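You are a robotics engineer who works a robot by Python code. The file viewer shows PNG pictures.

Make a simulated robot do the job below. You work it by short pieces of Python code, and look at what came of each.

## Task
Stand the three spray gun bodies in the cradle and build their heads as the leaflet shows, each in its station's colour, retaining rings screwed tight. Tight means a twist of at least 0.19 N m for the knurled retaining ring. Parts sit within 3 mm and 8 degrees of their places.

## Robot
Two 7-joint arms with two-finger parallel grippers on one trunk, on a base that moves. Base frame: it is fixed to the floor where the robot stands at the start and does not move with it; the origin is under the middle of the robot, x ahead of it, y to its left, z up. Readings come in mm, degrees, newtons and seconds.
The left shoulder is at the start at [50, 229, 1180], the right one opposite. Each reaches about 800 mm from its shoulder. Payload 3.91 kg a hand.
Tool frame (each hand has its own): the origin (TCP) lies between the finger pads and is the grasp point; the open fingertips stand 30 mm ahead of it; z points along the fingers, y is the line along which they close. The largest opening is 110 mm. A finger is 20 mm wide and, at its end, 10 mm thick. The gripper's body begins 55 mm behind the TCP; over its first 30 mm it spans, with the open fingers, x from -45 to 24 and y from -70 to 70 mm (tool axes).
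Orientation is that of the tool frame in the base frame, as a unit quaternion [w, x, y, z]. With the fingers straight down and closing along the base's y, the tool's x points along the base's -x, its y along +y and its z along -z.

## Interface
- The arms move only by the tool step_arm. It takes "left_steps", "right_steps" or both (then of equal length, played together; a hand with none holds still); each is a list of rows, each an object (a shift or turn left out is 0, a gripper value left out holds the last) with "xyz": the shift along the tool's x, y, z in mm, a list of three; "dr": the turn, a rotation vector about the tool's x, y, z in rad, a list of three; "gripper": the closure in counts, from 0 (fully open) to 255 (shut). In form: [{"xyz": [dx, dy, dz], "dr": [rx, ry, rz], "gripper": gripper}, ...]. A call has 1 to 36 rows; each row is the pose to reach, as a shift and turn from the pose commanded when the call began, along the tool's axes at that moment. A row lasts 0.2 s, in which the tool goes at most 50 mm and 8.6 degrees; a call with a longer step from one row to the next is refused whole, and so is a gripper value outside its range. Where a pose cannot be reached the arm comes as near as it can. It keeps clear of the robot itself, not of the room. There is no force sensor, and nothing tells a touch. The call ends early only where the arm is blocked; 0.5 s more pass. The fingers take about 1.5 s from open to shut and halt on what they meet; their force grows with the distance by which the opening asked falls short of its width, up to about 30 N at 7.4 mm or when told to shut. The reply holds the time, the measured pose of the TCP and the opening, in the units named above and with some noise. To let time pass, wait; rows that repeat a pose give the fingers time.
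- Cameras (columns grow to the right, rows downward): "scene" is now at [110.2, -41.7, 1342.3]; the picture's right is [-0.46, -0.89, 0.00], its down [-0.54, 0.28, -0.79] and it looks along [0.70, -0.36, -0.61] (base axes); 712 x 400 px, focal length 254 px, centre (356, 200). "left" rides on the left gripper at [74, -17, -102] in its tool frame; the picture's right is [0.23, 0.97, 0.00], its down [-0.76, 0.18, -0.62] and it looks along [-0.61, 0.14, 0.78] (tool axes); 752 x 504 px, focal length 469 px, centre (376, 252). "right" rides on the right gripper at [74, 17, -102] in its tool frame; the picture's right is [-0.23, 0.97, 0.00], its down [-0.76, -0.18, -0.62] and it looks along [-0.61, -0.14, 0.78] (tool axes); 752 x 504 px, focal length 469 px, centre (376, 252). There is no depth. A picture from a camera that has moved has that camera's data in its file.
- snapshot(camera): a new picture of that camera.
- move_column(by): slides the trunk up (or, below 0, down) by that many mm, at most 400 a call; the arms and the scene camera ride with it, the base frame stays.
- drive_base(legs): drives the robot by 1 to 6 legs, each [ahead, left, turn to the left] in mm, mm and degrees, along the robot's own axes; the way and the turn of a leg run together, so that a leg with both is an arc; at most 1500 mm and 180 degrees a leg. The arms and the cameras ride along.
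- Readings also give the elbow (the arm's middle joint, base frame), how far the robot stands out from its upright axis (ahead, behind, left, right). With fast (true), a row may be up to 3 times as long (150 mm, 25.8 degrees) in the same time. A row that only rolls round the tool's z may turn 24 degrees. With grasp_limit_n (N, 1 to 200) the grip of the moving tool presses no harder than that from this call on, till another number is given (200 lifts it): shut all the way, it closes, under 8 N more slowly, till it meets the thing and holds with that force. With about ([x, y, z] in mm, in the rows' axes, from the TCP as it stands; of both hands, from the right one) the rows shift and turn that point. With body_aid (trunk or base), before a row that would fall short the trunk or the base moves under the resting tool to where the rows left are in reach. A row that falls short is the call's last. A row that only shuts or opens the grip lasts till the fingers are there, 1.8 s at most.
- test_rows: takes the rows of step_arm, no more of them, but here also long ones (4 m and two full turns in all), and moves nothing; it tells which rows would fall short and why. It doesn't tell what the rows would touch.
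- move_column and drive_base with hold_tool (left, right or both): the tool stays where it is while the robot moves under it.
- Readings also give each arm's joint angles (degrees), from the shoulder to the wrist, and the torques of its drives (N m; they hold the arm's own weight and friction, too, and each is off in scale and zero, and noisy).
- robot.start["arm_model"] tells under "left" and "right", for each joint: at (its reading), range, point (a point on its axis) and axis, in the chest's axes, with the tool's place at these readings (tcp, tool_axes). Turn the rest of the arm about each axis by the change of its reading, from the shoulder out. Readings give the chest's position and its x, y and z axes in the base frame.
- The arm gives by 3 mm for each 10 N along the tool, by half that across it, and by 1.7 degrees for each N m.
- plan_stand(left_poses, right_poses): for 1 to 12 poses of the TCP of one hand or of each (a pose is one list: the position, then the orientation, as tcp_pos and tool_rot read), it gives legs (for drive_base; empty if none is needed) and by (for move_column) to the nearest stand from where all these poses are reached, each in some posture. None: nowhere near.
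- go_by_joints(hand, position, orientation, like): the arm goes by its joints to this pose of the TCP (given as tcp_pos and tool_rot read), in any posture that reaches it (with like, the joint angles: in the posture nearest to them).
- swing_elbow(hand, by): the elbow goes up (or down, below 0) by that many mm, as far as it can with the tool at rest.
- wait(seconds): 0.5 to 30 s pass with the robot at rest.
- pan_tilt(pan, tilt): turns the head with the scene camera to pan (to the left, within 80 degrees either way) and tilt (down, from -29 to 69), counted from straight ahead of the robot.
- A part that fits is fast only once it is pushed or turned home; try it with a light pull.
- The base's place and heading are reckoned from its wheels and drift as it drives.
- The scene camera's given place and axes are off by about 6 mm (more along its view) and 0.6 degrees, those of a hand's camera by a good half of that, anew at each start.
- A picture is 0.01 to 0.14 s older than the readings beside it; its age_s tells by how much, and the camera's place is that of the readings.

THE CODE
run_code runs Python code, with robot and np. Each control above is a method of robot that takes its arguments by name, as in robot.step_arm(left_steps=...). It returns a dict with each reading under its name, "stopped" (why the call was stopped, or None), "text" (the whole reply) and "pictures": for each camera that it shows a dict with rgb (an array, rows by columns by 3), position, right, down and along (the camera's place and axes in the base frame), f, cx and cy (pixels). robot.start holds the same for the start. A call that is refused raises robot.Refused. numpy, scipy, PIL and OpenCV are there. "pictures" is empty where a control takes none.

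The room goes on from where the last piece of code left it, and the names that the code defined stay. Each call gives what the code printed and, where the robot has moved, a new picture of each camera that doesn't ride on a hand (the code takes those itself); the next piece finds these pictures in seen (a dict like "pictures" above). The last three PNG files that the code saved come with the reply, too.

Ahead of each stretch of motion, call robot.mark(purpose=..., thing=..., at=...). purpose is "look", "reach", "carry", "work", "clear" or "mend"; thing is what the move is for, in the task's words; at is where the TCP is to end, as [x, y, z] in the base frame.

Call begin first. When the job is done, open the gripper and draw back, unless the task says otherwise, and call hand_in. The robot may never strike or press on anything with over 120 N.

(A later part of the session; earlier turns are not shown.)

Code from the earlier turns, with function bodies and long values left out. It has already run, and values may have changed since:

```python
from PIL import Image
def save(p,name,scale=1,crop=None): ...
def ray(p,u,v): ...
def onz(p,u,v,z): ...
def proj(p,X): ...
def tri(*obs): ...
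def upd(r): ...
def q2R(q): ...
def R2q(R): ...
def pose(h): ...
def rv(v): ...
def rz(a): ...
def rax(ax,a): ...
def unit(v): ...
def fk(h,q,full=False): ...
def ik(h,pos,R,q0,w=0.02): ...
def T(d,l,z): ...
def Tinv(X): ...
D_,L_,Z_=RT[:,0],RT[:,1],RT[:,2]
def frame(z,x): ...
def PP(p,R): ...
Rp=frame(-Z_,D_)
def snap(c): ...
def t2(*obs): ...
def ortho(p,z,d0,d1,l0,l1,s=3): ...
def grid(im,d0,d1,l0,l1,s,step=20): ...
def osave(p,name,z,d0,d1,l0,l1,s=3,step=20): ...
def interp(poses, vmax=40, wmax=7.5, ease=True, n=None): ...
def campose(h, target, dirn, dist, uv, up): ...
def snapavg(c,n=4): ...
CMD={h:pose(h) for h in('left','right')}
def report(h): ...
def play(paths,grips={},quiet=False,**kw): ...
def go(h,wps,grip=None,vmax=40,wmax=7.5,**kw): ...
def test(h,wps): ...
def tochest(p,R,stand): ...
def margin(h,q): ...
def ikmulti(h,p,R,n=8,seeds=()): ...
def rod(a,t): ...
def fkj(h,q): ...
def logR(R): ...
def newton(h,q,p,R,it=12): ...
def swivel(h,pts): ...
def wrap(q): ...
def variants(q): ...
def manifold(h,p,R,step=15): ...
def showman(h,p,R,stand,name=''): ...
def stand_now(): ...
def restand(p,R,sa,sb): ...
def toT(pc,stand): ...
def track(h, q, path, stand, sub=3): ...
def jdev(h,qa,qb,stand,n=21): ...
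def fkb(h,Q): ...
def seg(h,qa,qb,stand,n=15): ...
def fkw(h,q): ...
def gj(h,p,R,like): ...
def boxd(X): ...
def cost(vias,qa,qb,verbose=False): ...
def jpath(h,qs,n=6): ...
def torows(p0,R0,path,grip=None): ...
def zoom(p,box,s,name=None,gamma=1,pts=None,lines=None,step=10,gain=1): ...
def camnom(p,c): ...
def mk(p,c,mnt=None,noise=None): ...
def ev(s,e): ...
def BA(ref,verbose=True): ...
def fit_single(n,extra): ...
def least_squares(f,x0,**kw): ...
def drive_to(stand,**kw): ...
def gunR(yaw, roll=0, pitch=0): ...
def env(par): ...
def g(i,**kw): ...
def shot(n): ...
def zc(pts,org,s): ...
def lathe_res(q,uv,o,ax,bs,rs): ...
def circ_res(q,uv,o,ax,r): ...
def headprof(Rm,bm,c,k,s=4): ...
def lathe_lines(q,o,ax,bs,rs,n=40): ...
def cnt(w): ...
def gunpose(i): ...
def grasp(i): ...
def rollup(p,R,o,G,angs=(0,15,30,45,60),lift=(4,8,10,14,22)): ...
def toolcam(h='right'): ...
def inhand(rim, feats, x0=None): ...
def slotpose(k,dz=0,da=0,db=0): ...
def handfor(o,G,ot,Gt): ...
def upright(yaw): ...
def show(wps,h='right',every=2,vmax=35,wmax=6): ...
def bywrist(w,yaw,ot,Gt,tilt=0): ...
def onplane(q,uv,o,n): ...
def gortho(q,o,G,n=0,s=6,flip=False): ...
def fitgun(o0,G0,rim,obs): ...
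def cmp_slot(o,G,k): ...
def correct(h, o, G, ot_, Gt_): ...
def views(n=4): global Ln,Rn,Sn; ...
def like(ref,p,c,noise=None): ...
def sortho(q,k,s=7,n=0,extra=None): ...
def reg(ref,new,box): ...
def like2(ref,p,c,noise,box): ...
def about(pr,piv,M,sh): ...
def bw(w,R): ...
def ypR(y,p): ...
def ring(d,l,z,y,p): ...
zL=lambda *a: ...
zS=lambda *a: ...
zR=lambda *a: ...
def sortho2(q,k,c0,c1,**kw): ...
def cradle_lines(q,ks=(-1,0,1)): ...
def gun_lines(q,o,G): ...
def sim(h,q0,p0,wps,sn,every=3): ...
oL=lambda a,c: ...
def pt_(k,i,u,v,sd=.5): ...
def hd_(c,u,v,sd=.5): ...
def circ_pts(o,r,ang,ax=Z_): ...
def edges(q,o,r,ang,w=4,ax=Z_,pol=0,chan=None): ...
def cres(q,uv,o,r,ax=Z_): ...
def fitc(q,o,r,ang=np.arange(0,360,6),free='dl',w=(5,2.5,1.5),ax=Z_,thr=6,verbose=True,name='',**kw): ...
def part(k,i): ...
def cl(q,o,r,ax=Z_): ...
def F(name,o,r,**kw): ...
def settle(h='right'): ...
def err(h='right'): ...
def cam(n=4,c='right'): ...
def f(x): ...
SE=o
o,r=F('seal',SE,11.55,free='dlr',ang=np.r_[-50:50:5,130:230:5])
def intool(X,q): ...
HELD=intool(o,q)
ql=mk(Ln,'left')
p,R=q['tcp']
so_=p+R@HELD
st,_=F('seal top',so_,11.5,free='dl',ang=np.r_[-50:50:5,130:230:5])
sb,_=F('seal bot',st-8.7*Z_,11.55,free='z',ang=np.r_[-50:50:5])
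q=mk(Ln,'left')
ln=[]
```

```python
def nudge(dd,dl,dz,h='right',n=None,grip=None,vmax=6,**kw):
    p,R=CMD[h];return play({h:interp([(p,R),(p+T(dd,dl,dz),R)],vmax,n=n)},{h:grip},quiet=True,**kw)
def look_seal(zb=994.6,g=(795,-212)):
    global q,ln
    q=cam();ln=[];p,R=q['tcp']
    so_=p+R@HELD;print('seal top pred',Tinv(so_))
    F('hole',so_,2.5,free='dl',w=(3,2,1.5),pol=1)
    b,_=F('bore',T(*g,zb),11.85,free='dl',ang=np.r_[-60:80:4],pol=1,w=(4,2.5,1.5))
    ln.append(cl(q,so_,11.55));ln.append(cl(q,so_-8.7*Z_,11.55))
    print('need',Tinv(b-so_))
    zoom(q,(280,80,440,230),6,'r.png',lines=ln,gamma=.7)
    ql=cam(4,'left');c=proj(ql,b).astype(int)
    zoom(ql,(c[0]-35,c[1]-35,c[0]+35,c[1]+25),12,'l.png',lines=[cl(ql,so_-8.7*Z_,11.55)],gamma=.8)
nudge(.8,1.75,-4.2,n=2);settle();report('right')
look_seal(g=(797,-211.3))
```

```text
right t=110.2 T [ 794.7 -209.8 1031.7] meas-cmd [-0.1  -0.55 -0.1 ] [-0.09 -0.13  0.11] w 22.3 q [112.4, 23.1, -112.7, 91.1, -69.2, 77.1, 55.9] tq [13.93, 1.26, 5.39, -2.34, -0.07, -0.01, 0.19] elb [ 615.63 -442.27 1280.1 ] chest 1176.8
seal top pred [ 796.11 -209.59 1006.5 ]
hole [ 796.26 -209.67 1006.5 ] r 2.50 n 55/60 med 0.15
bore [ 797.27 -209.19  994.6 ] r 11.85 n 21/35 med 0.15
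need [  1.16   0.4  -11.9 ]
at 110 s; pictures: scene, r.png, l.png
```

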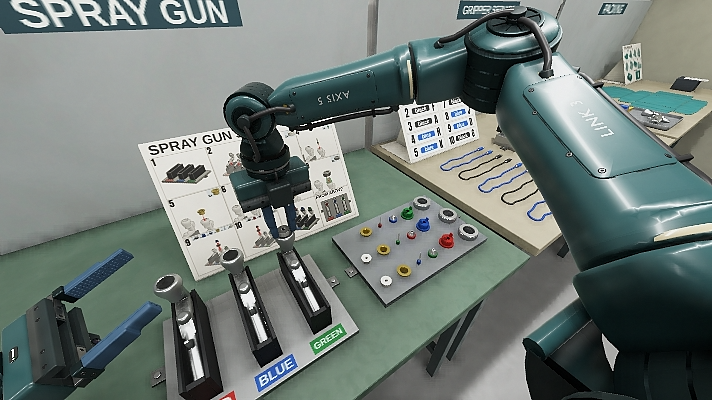

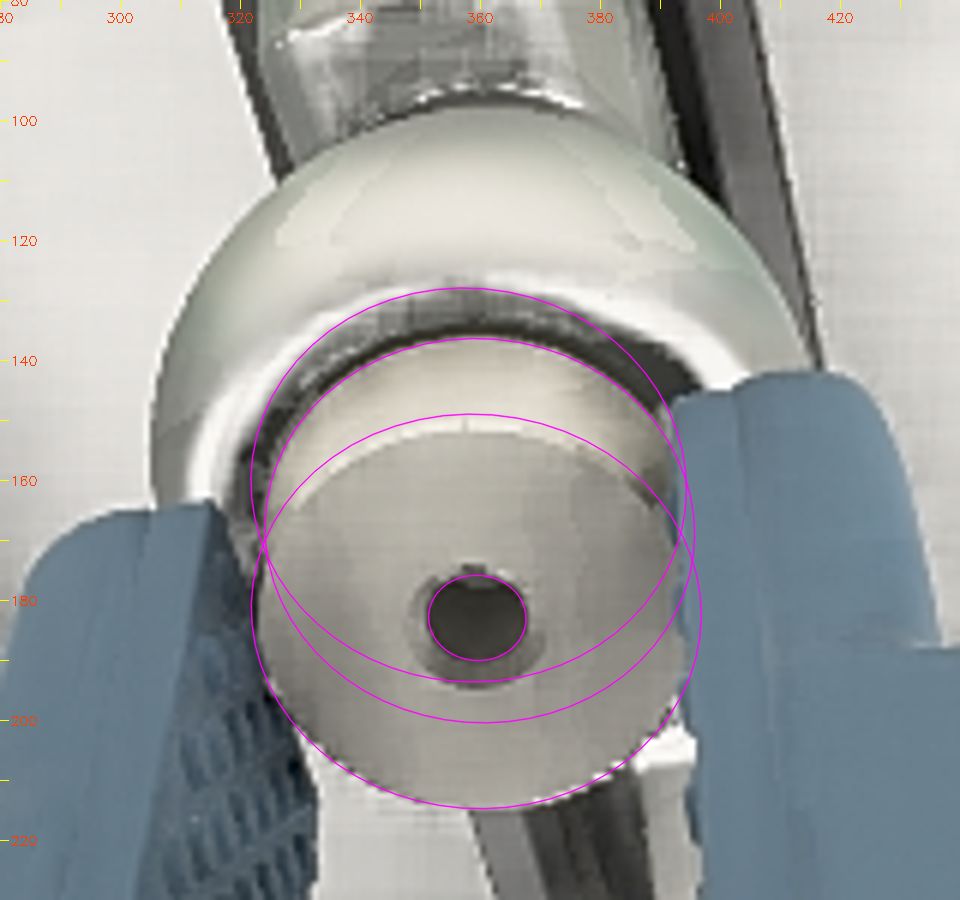

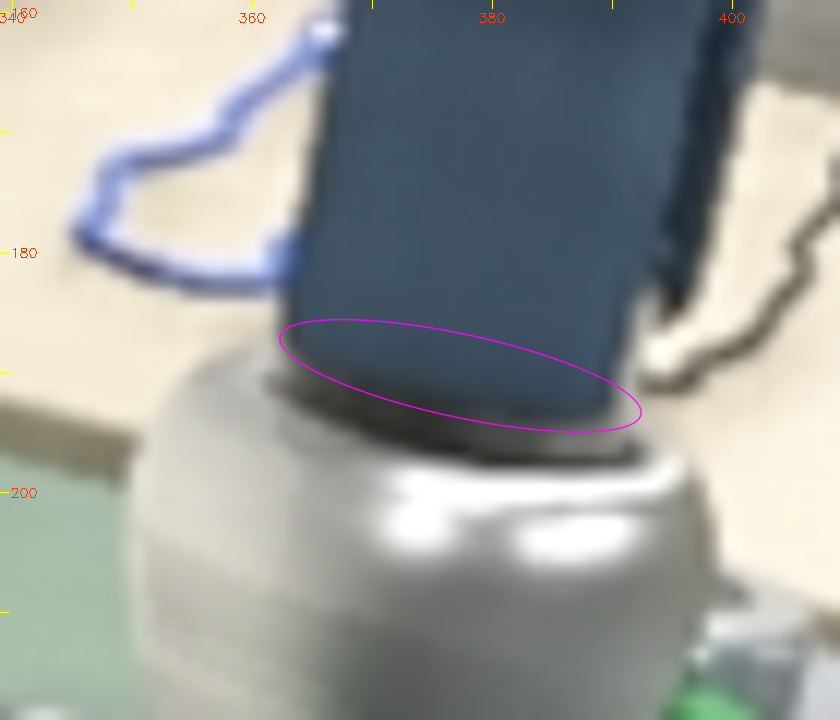

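```python
qn=q
q=mk(Rn,'right');ln=[]
b,_=F('bore',T(797.2,-211.3,994.6),11.85,free='dl',ang=np.r_[-52:76:2],pol=1,w=(2,1.5,1.2))
HA=np.r_[-78:-22:3,40:100:3]
for z in (984,986,988,990):
    h,rh=F('head',T(797,-211.3,z),18,free='dlr',ang=HA,w=(5,3,1.5))
zoom(q,(280,80,440,230),6,'r0.png',lines=ln[:1]+ln[2:3],gamma=1)
q=qn;ln=[]
for z in (984,986,988,990):
    h,rh=F('head',T(797,-210,z),18,free='dlr',ang=HA,w=(5,3,1.5))
zoom(q,(280,80,440,230),6,'r.png',lines=ln[1:2],gamma=1)
```

```text
bore [ 797.24 -211.03  994.6 ] r 11.85 n 47/64 med 0.16
head [ 795.23 -211.28  984.  ] r 19.72 n 26/39 med 0.15
head [ 796.26 -211.61  986.  ] r 19.42 n 23/39 med 0.17
head [ 798.67 -211.89  988.  ] r 18.39 n 28/39 med 0.12
head [ 798.08 -212.02  990.  ] r 18.81 n 27/39 med 0.11
head [ 793.52 -209.62  984.  ] r 20.04 n 26/39 med 0.14
head [ 795.15 -209.6   986.  ] r 19.19 n 27/39 med 0.15
head [ 797.62 -210.04  988.  ] r 18.17 n 26/39 med 0.10
head [ 797.65 -210.21  990.  ] r 18.43 n 29/39 med 0.15
at 110 s; pictures: r0.png, r.png
```

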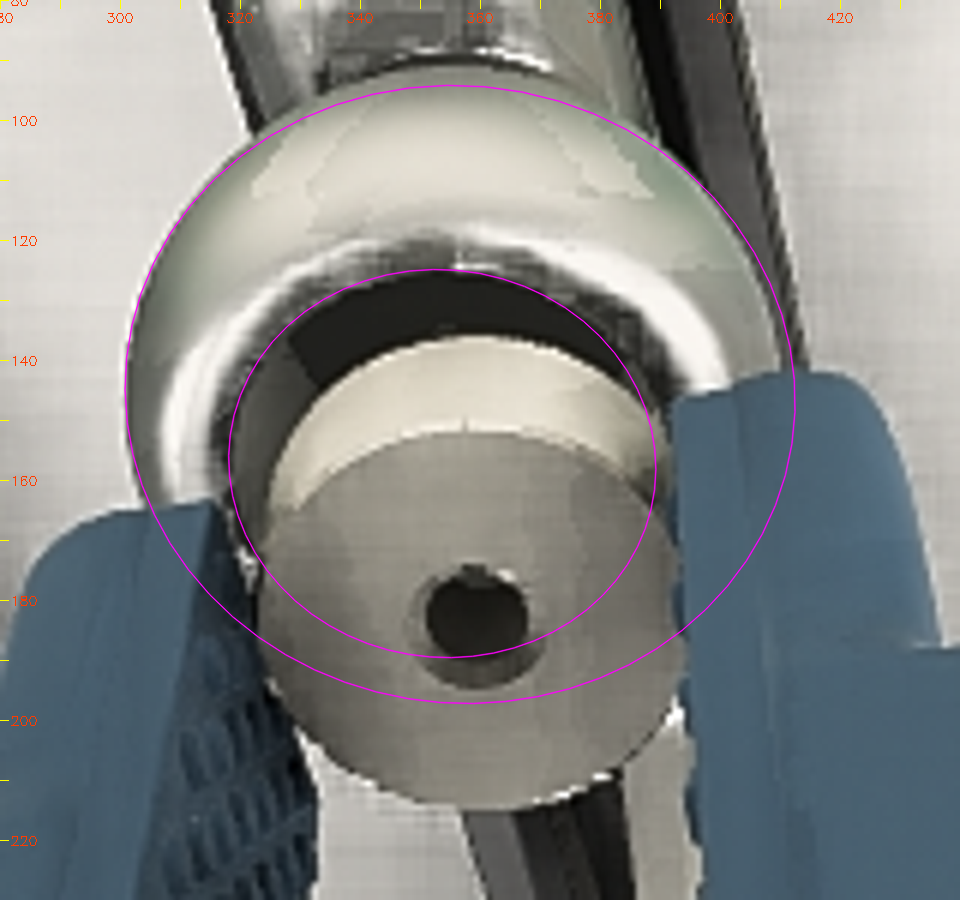

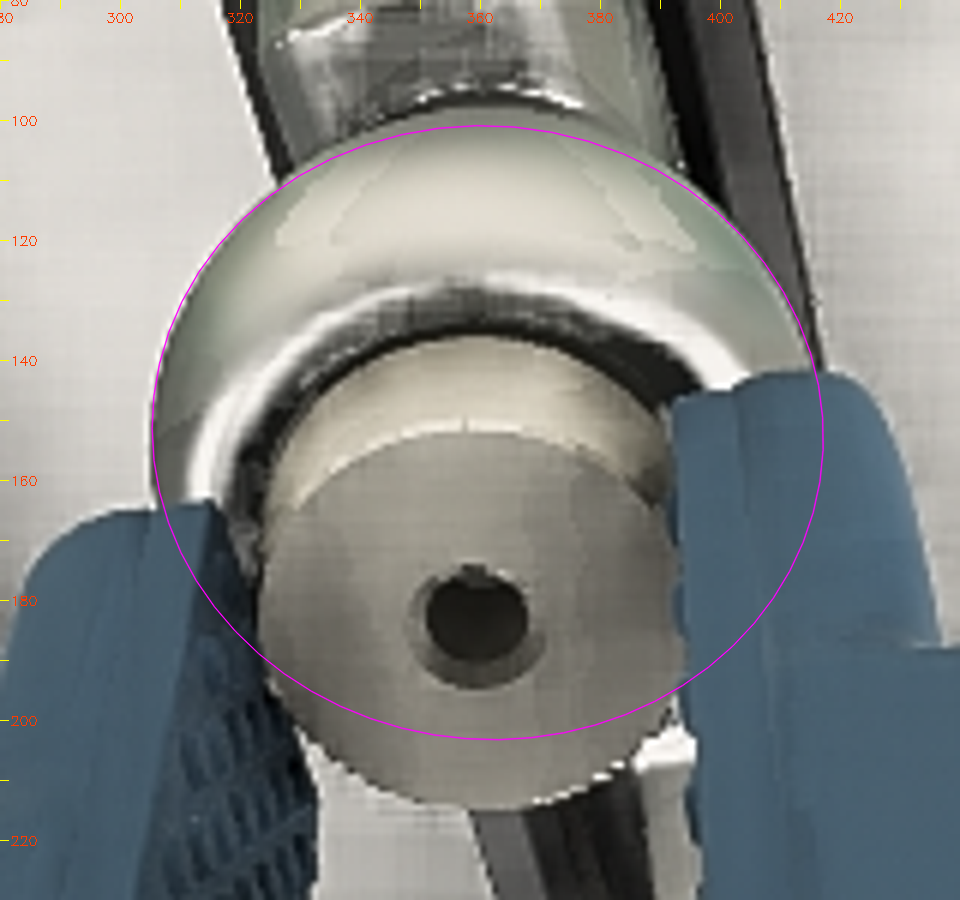

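```python
nudge(0,0,-5,n=3);settle();report('right')
def two(boxr=(280,80,440,230),c=(377,190),s=6,g=.8,sl=12,hw=35):
    global q,ql
    q=cam();ql=cam(4,'left')
    a=zoom(q,boxr,s,gamma=g);b=zoom(ql,(c[0]-hw,c[1]-hw-5,c[0]+hw,c[1]+hw-5),a.shape[0]/(2*hw),gamma=g)
    H=min(a.shape[0],b.shape[0])
    Image.fromarray(np.hstack([a[:H],b[:H]])).save('two.png')
two()
```

```text
right t=111.6 T [ 794.61 -210.15 1025.2 ] meas-cmd [-0.19 -0.9  -1.6 ] [-0.11 -0.02  0.11] w 22.3 q [112.7, 22.8, -114.0, 91.3, -68.9, 75.8, 55.9] tq [14.18, 1.03, 5.48, -2.3, -0.03, -0.02, 0.19] elb [ 615.46 -441.48 1284.2 ] chest 1177.0
at 112 s; pictures: scene, two.png
```

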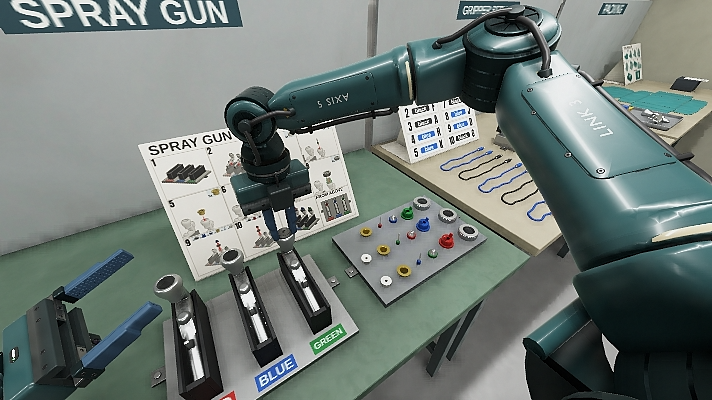

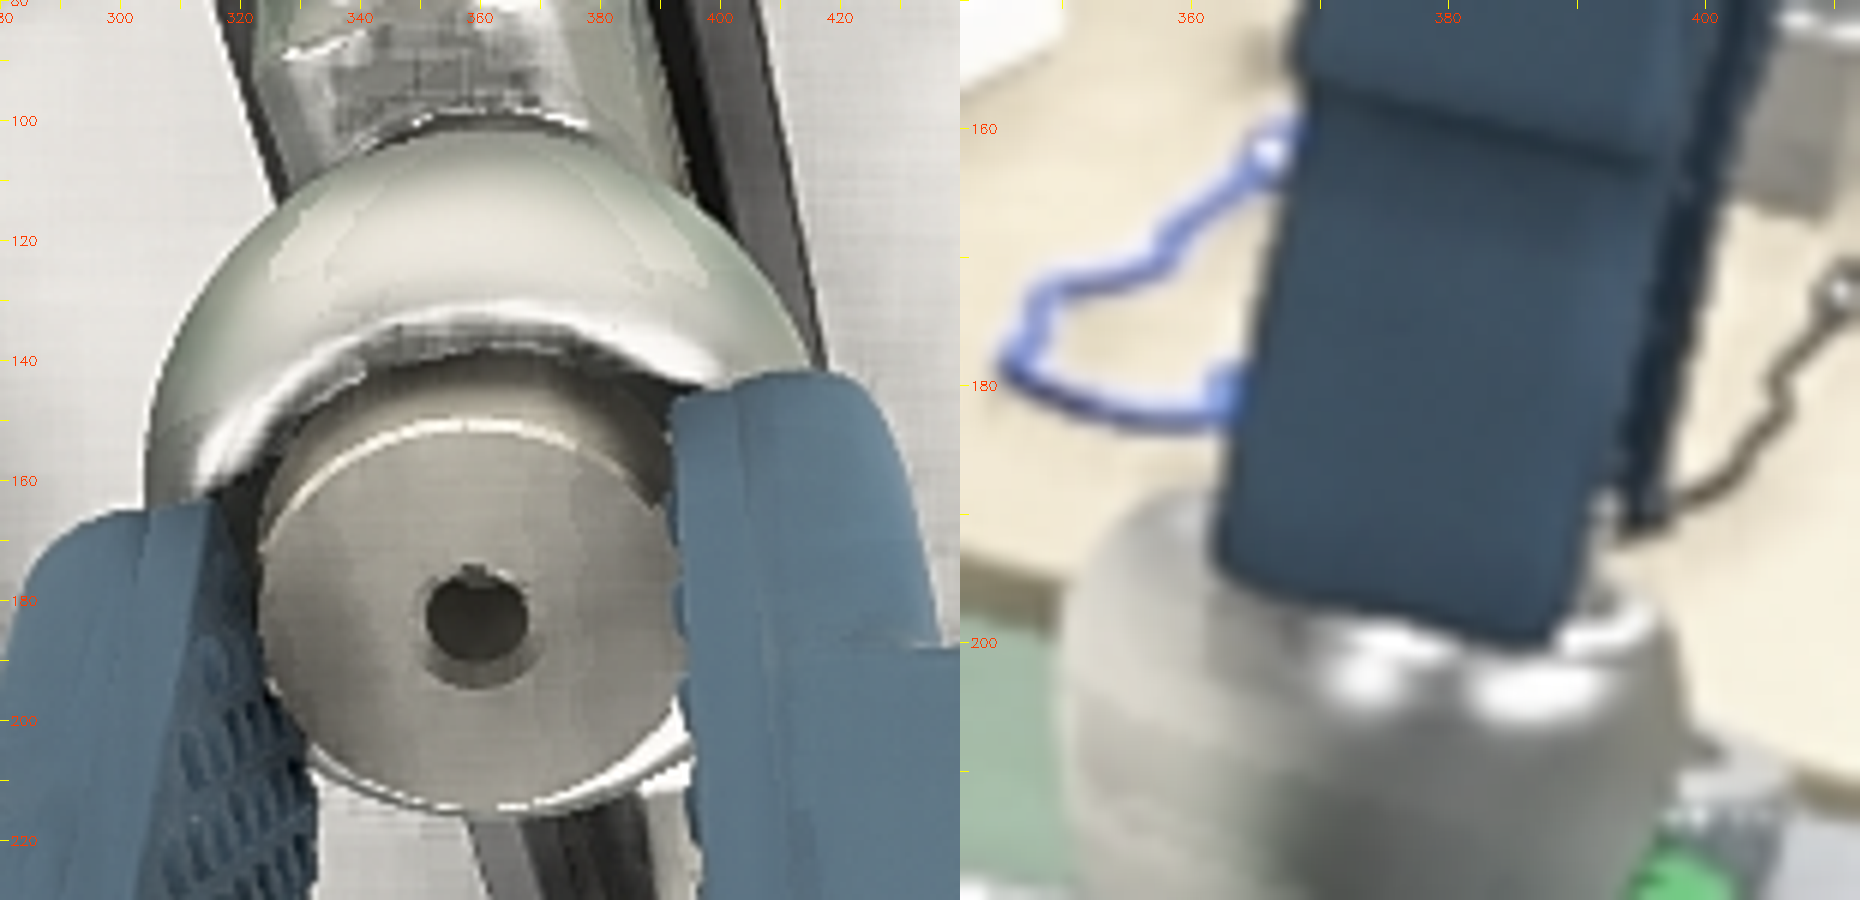

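```python
robot.mark(purpose='clear',thing='white seal in the green gun',at=[float(x) for x in pose('right')[0]])
play({'right':[CMD['right']]},{'right':cnt(30)})
two()
```

```text
right t=112.2 T [ 794.61 -210.15 1025.3 ] meas-cmd [-0.19 -0.9  -1.5 ] [-0.11 -0.02  0.11] w 30.2 q [112.7, 22.8, -114.0, 91.3, -68.9, 75.8, 55.9] tq [13.78, 0.8, 5.28, -2.31, -0.06, -0.01, 0.19] elb [ 615.46 -441.48 1284.2 ] chest 1177.0
at 112 s; pictures: scene, two.png
```

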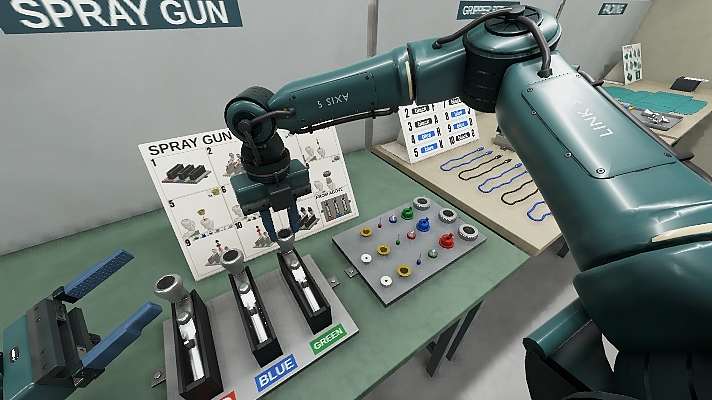

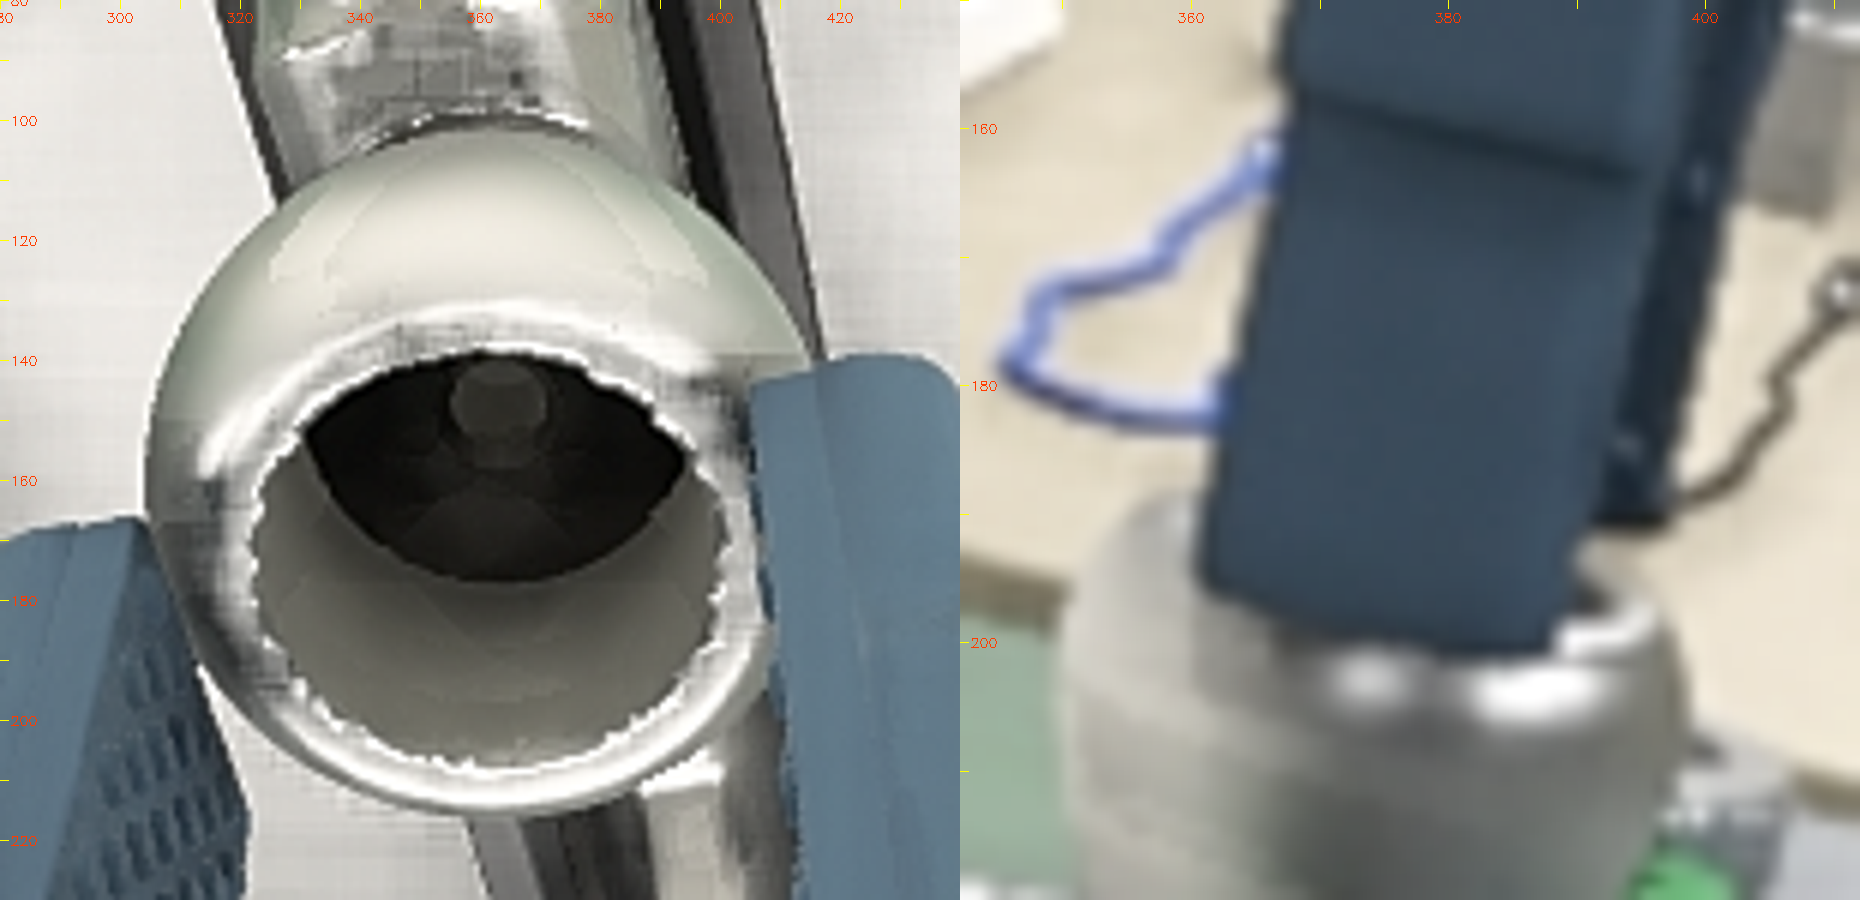

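```python
q=cam(8);ln=[];QG0=q;QLG0=cam(6,'left')
p,R=q['tcp'];print(Tinv(p))
for z in (993,994,995,996):
    b,rb=F('bore',T(796,-210,z),11.85,free='dlr',pol=1,w=(4,2.5,1.5))
ln=[]
b,rb=F('bore',T(796,-210,994.6),11.85,free='dlr',pol=1,w=(4,2.5,1.5))
s1,_=F('seal edge',b-19*Z_,11.6,free='z',ang=np.r_[130:250:4],pol=1,w=(5,3,1.5))
s2,_=F('seal hole',b-20*Z_,2.5,free='z',pol=-1,w=(3,2,1.5),thr=2)
F('seal hole',s2,2.5,free='dlr',pol=-1,w=(3,2,1.5),thr=2)
zoom(q,(300,110,425,230),8,'r.png',lines=ln,gamma=.5)
```

```text
[ 794.61 -210.15 1025.3 ]
bore [ 795.01 -210.15  993.  ] r 12.58 n 47/60 med 0.10
bore [ 795.54 -210.3   994.  ] r 12.49 n 48/60 med 0.10
bore [ 796.07 -210.45  995.  ] r 12.40 n 48/60 med 0.10
bore [ 796.6  -210.61  996.  ] r 12.30 n 48/60 med 0.10
bore [ 795.86 -210.39  994.6 ] r 12.44 n 48/60 med 0.10
seal edge [ 795.86 -210.39  975.45] r 11.60 n 25/30 med 0.10
seal hole [ 795.86 -210.39  974.75] r 2.50 n 32/60 med 0.22
seal hole [ 795.7  -210.63  974.75] r 2.76 n 44/60 med 0.07
at 112 s; pictures: r.png
```

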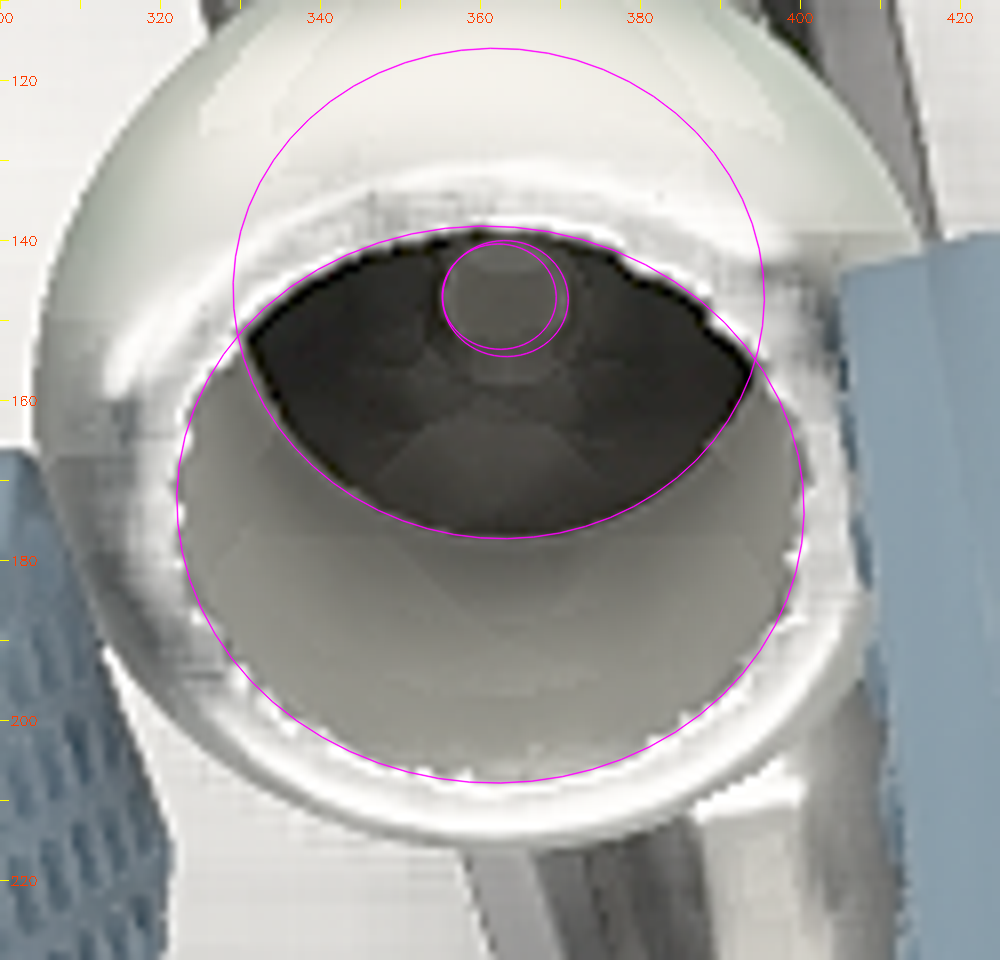

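```python
CG=CMD['right'][0].copy()   # command at which the seal (tool x 1.35) was centred
print(Tinv(CG))
robot.mark(purpose='reach',thing='green needle',at=[float(x) for x in T(746.5,-460,917)])
go('right',[(T(794.5,-212,1042),Rp),(T(782,-275,1046),Rp),(T(752,-430,985),Rp),(T(746.3,-459.5,948),Rp),(T(746.3,-459.5,932),Rp)],grip=cnt(20),vmax=38)
settle();report('right')
q=cam();ln=[]
n0=T(746.9,-460.6,873.8)
zoom(q,(280,70,460,250),6,'r.png',lines=[cl(q,n0,4.5),proj(q,[n0,n0+27.7*Z_])])
```

```text
[ 794.8  -209.25 1026.8 ]
right t=114.6 T [ 744.94 -461.52  932.8 ] meas-cmd [-1.36 -2.02  0.8 ] [-0.11 -0.02  0.11] w 20.4 q [106.6, 60.8, -122.0, 100.0, -84.9, 71.6, 30.6] tq [11.46, -1.7, 5.45, -0.97, -0.13, 0.0, 0.23] elb [ 488.18 -589.69 1214.5 ] chest 1178.3
right t=115.1 T [ 744.69 -461.39  933.1 ] meas-cmd [-1.61 -1.89  1.1 ] [-0.11 -0.02  0.11] w 20.4 q [106.6, 60.8, -122.0, 100.0, -85.0, 71.7, 30.6] tq [11.58, -1.16, 5.66, -1.1, -0.04, -0.01, 0.19] elb [ 488.47 -592.98 1215.1 ] chest 1178.3
at 115 s; pictures: scene, r.png
```

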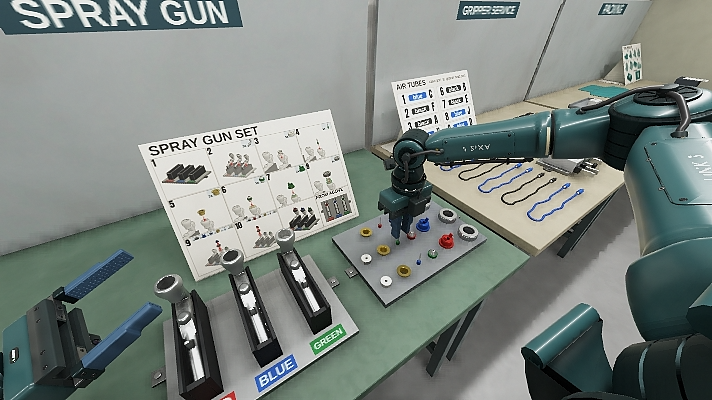

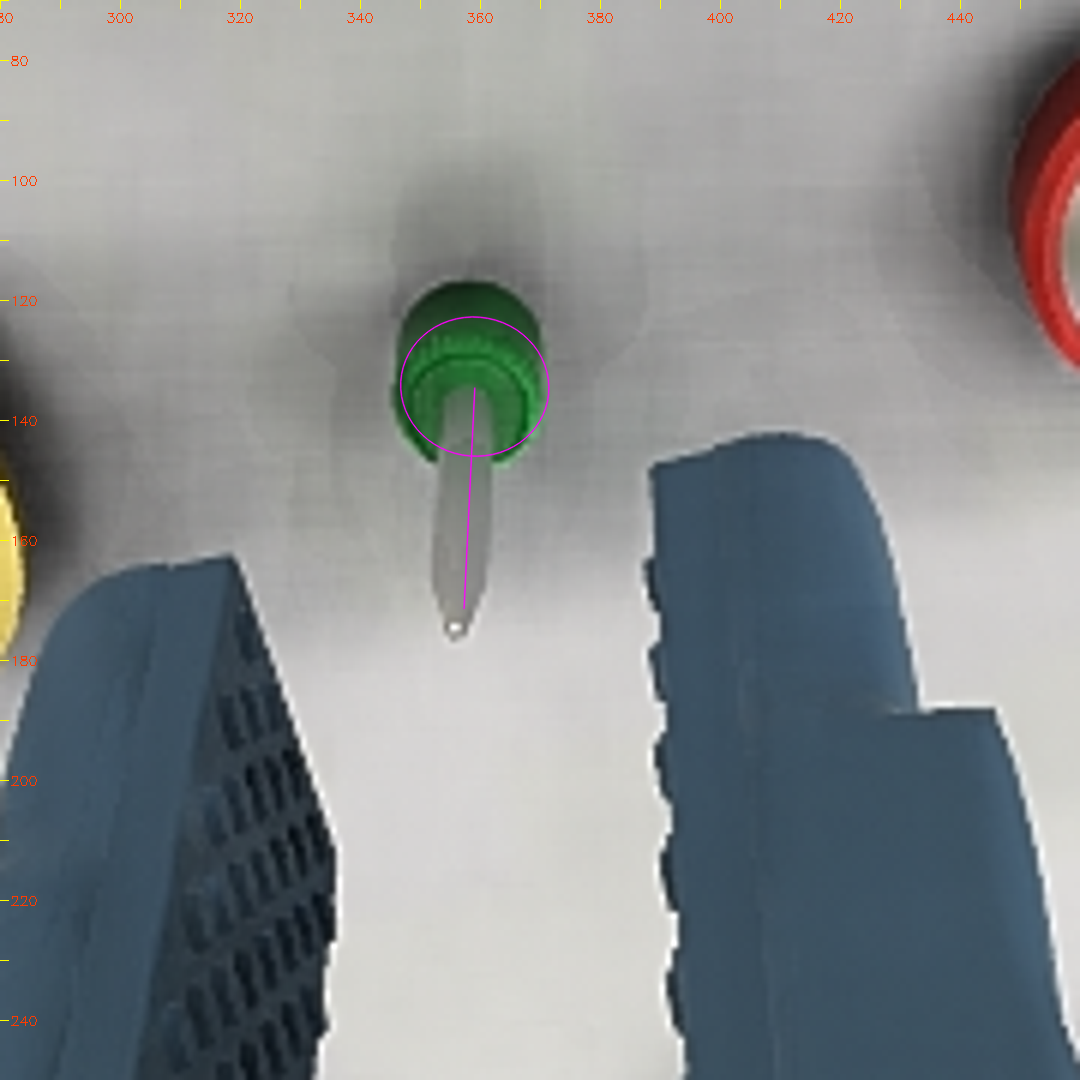

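```python
tip=onz(q,355.8,174.6,901.3);col=onz(q,358.0,136.6,873.5)
print(Tinv(tip),Tinv(col),intool(tip,q),intool(col,q))
ln=[]
F('collar bottom',col-7.7*Z_,4.5,free='dl',ang=np.r_[-70:70:6],chan=(1,0,1),w=(3,2,1.5))
F('collar top',col,4.5,free='dl',ang=np.r_[85:150:5,235:290:5],chan=(1,0,1),w=(3,2,1.5))
t=intool(tip,q)
# want the needle at tool x=+1.35 (as the seal was), y=-0.25, tip 14.5 mm above the fingertips
dd=t[0]-1.0;dl=-(t[1]+.25);dz=-(t[2]-15.5)
print(dd,dl,dz)
nudge(dd,dl,dz,n=3);settle();report('right')
q=cam();
TP=lambda x,y,z:q['tcp'][0]+q['tcp'][1]@np.array([x,y,z],float)
zoom(q,(280,100,460,280),6,'r.png',lines=[cl(q,TP(1,-.25,43.2),4.5),proj(q,[TP(1,-.25,43.2),TP(1,-.25,15.5)])])
```

```text
[ 745.82 -459.81  901.3 ] [ 746.12 -459.97  873.5 ] [ 1.12 -1.64 31.8 ] [ 1.41 -1.54 59.6 ]
collar bottom [ 746.03 -459.93  865.8 ] r 4.50 n 24/24 med 0.03
collar top [ 745.84 -460.    873.5 ] r 4.50 n 20/24 med 0.10
0.12238513985116506 1.3906700370045753 -16.297193790168233
right t=116.6 T [ 744.99 -460.12  915.9 ] meas-cmd [-1.43 -2.01  0.2 ] [-0.11 -0.02  0.11] w 20.4 q [104.4, 60.0, -122.3, 99.4, -86.0, 69.5, 31.1] tq [11.57, -0.91, 5.49, -1.05, -0.05, 0.0, 0.19] elb [ 495.07 -589.12 1210.3 ] chest 1178.3
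at 117 s; pictures: scene, r.png
```

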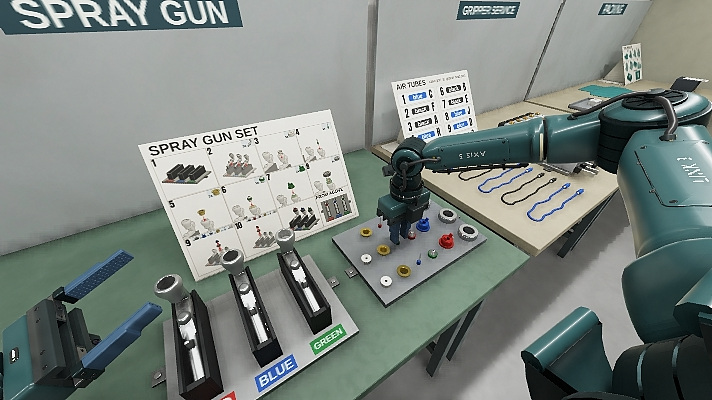

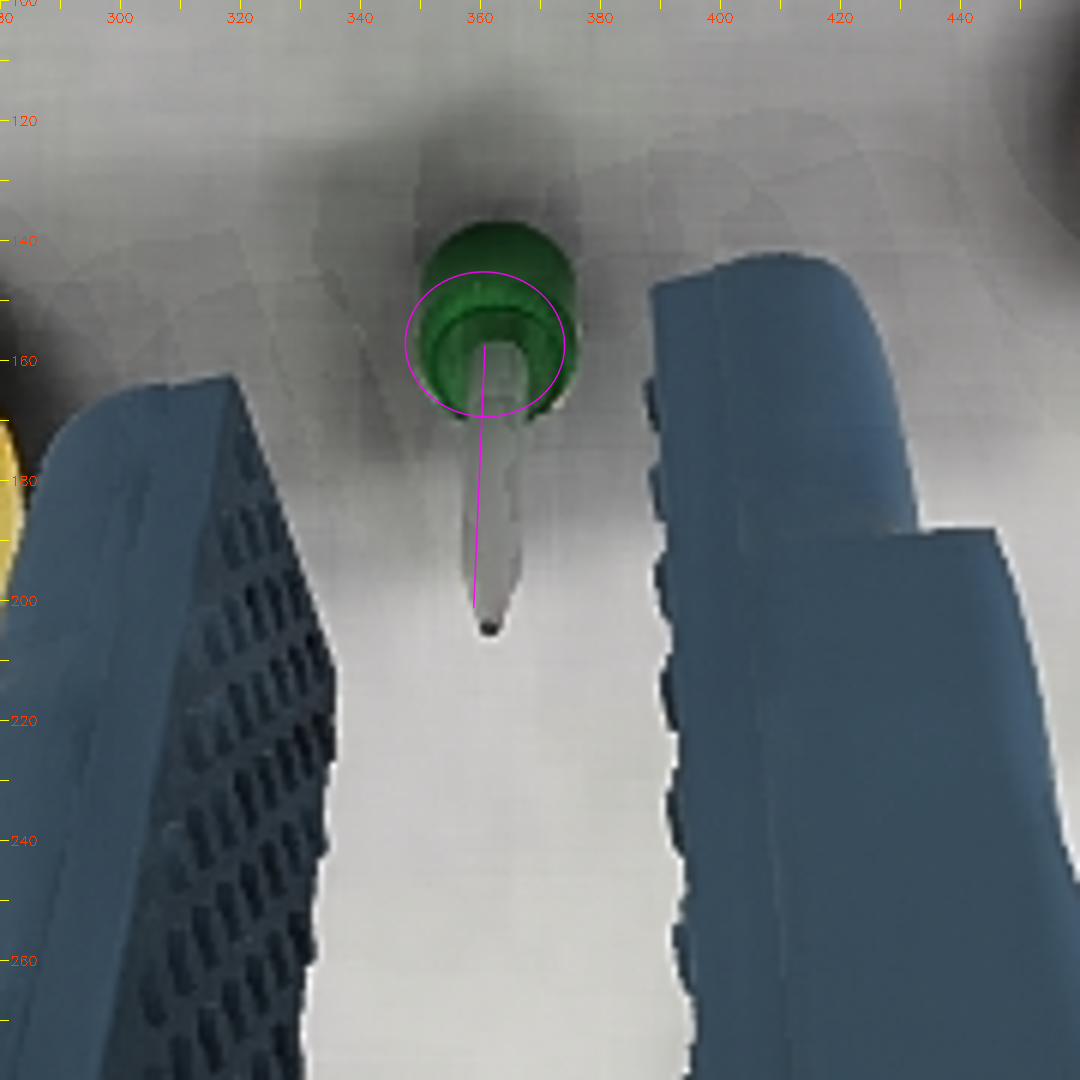

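```python
ln=[]
cb,_=F('collar bottom',T(746,-460.7,865.8),4.5,free='dl',ang=np.r_[-70:70:6],chan=(1,0,1),w=(3,2,1.5))
tip=onz(q,361.4,204.5,901.3);print(intool(tip,q),intool(cb,q))
t=intool(cb,q)
p,R=CMD['right'];pn=p+T(0,-(t[1]+.25),0.3)
play({'right':[(pn,R),(pn,R)]},{'right':[cnt(20),255]},grasp_limit_n=15)
q=cam()
zoom(q,(280,100,460,280),6,'r.png',lines=[cl(q,TP(1,-.25,43.2),4.5),proj(q,[TP(1,-.25,43.2),TP(1,-.25,15.5)])])
```

```text
collar bottom [ 745.72 -460.62  865.8 ] r 4.50 n 24/24 med 0.04
[ 0.34  0.34 14.6 ] [ 0.72  0.4  50.1 ]
right t=118.1 T [ 745.56 -460.56  916.1 ] meas-cmd [-0.86 -1.8   0.1 ] [-0.11 -0.02  0.11] w 2.2 q [104.4, 60.0, -122.3, 99.2, -85.9, 69.5, 31.0] tq [11.31, -1.19, 5.5, -1.15, -0.05, -0.01, 0.2] elb [ 495.07 -589.12 1210.3 ] chest 1178.3
at 118 s; pictures: scene, r.png
```

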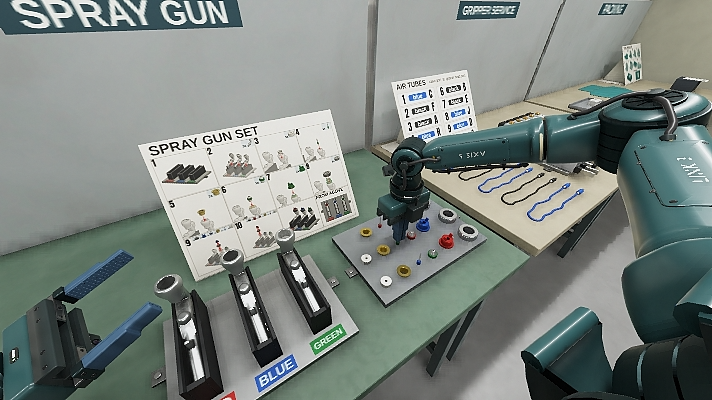

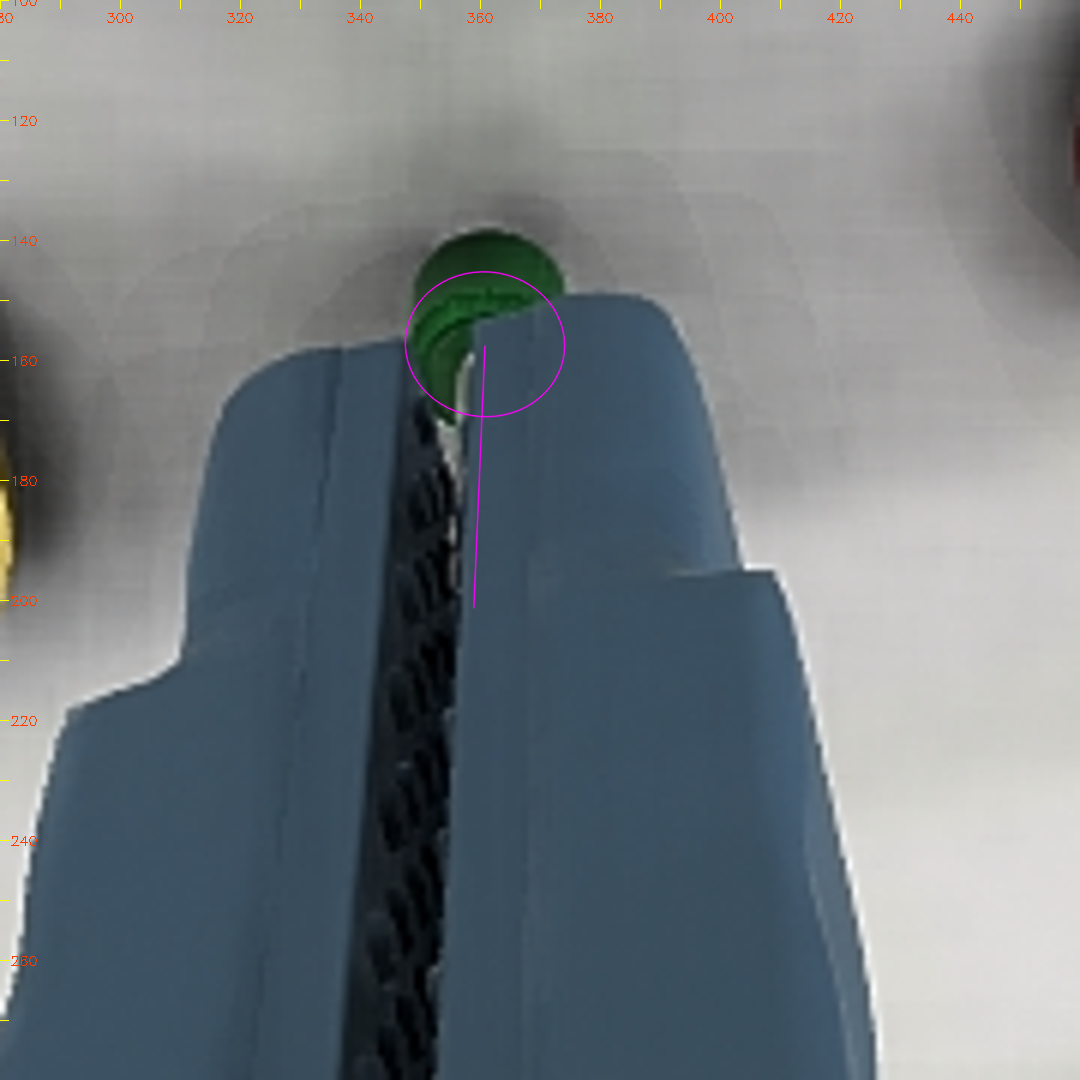

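```python
ln=[]
cb,_=F('collar bottom',T(746,-460.7,865.8),4.5,free='dl',ang=np.r_[-70:70:6],chan=(1,0,1),w=(3,2,1.5))
HELD=intool(cb,q);print(HELD)
robot.mark(purpose='carry',thing='green needle to the green gun',at=[float(x) for x in T(795,-210,1026)])
c=Tinv(CMD['right'][0])
path=interp([CMD['right'],(T(c[0],c[1],c[2]+12),Rp)],5,ease=False)
path+=interp([path[-1],(T(c[0],c[1]+1,950),Rp),(T(760,-390,1035),Rp),(T(787,-260,1076),Rp),(T(795.5,-213,1070),Rp),(T(795.6,-209.5,1059),Rp)],38)
play({'right':path});settle();report('right')
two(c=(377,180),hw=45)
```

```text
collar bottom [ 745.75 -460.38  865.8 ] r 4.50 n 24/24 med 0.05
[ 0.17 -0.28 50.3 ]
right t=121.3 T [ 795.41 -211.56 1059.5 ] meas-cmd [-0.19 -2.06  0.5 ] [-0.11 -0.02 -0.  ] w 1.9 q [113.5, 23.5, -108.8, 89.7, -68.4, 81.9, 55.5] tq [13.48, 0.69, 5.47, -2.15, -0.12, -0.13, 0.23] elb [ 613.35 -445.17 1285.9 ] chest 1175.1
right t=121.8 T [ 795.16 -211.44 1059.6 ] meas-cmd [-0.44 -1.94  0.6 ] [-0.11 -0.02  0.11] w 1.9 q [113.5, 23.5, -108.8, 89.7, -68.4, 81.8, 55.5] tq [14.11, 1.45, 5.52, -2.35, -0.05, 0.0, 0.18] elb [ 613.35 -445.17 1285.9 ] chest 1175.1
at 122 s; pictures: scene, two.png
```

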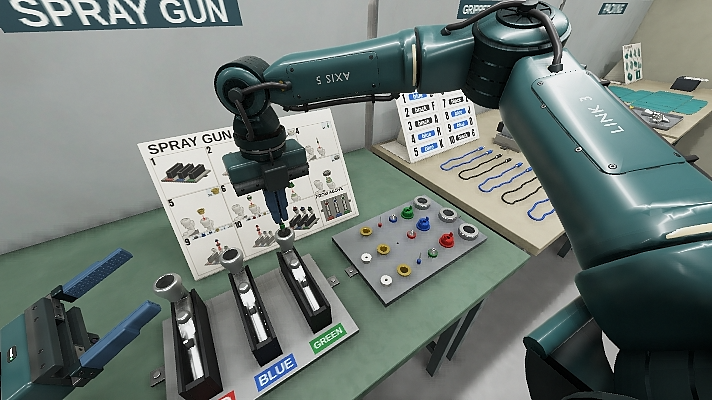

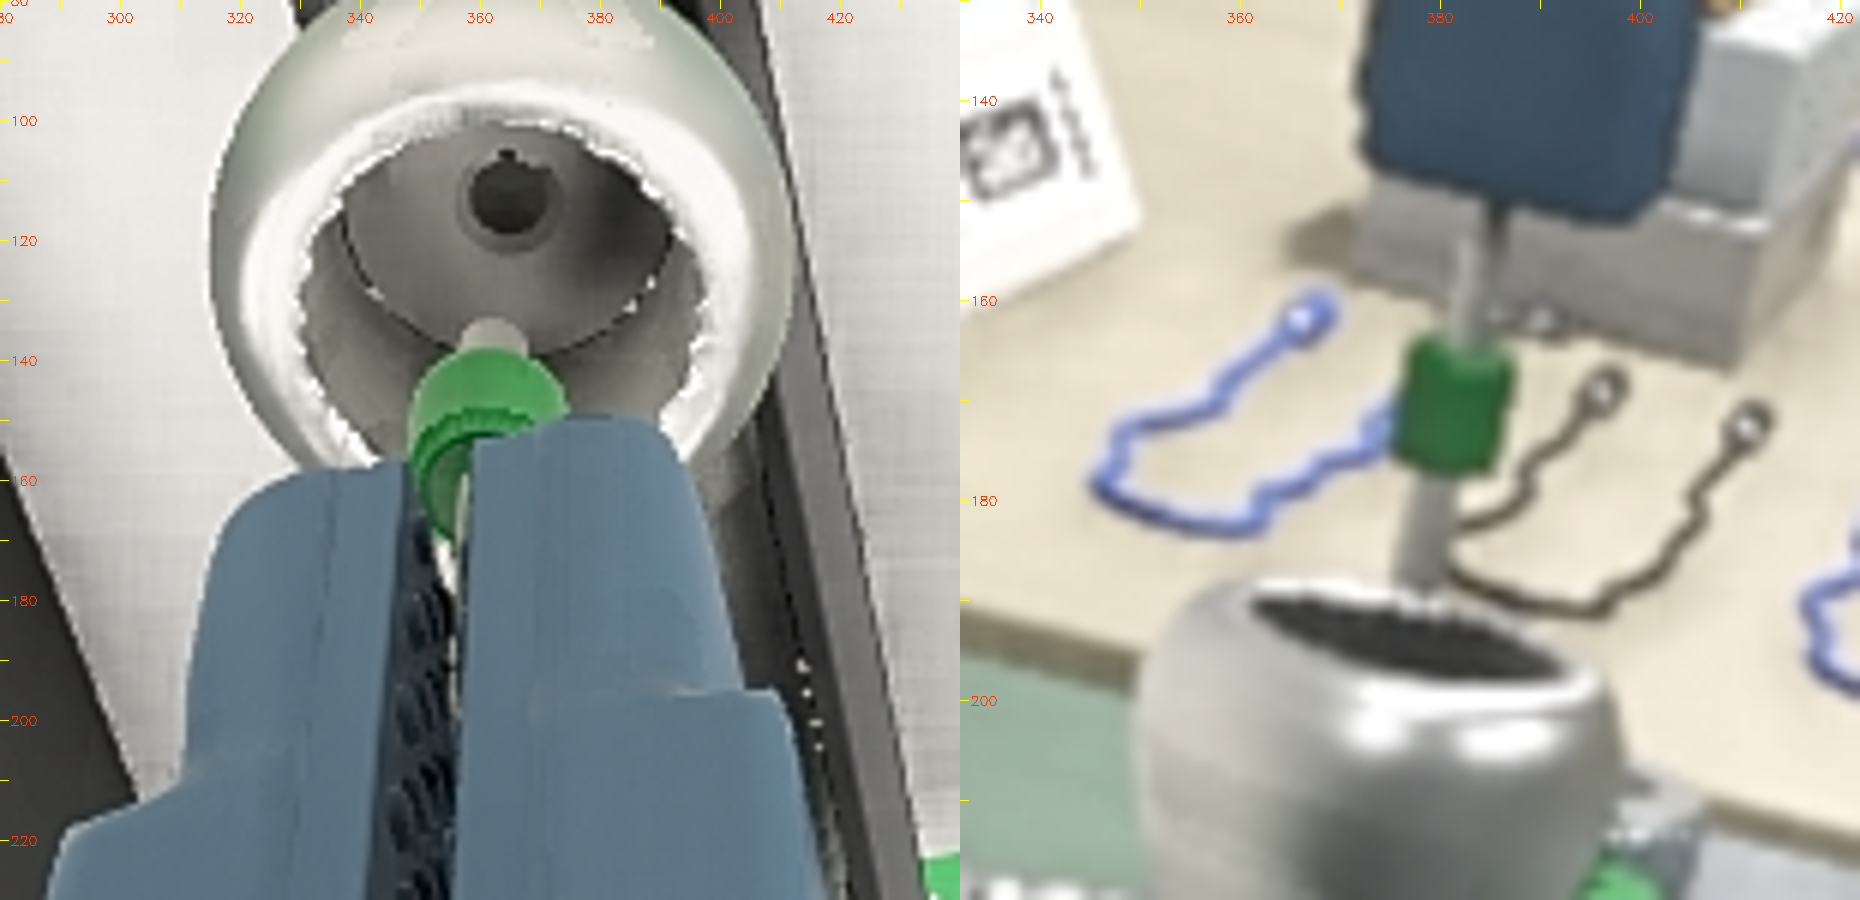

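```python
ln=[];p,R=q['tcp']
cbp=p+R@HELD
cb,_=F('collar bottom',cbp,4.5,free='dl',ang=np.r_[-70:70:6],chan=(1,0,1),w=(3,2,1.5))
tl,rt=F('tail',cb-10*Z_,2.2,free='zr',ang=np.r_[-70:70:8],w=(3,2,1.5))
b,rb=F('bore',T(796,-211,994.6),12.4,free='dlr',pol=1,ang=np.r_[-100:130:4],w=(4,2.5,1.5))
sh,_=F('seal hole',b-20.3*Z_,2.6,free='dlr',pol=1,w=(3,2,1.5))
sc,_=F('seal chamfer',b-19.2*Z_,3.65,free='dlr',w=(1.5,1.2),thr=2)
F('seal edge',b-19.2*Z_,11.55,free='dl',ang=np.r_[115:260:4],pol=-1,w=(3,2,1.5))
zoom(q,(310,85,420,185),9,'r.png',lines=ln)
def onl(ql,u,v,l):
    o,d=ray(ql,u,v);return o+d*(l-o@L_)/(d@L_)
for nm,uv in dict(shaft=(384.6,151),collartop=(382.2,165),collarbot=(380,176),tail=(377.6,189.5),bore=(376.5,193.7)).items(): print(nm,Tinv(onl(ql,*uv,-211)))
```

```text
collar bottom [ 795.26 -211.6  1009.3 ] r 4.50 n 18/24 med 0.07
tail [ 795.26 -211.6  1001.07] r 2.76 n 13/18 med 0.13
bore [ 795.17 -211.58  994.6 ] r 12.42 n 43/58 med 0.13
seal hole [ 794.85 -211.8   974.3 ] r 2.68 n 52/60 med 0.05
seal chamfer [ 794.63 -211.79  975.4 ] r 3.55 n 49/60 med 0.08
seal edge [ 795.33 -211.95  975.4 ] r 11.55 n 18/37 med 0.12
shaft [ 797.   -211.   1027.21]
collartop [ 796.59 -211.   1016.84]
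collarbot [ 796.5  -211.   1008.49]
tail [ 796.16 -211.    998.1 ]
bore [ 796.32 -211.    994.76]
at 122 s; pictures: r.png
```

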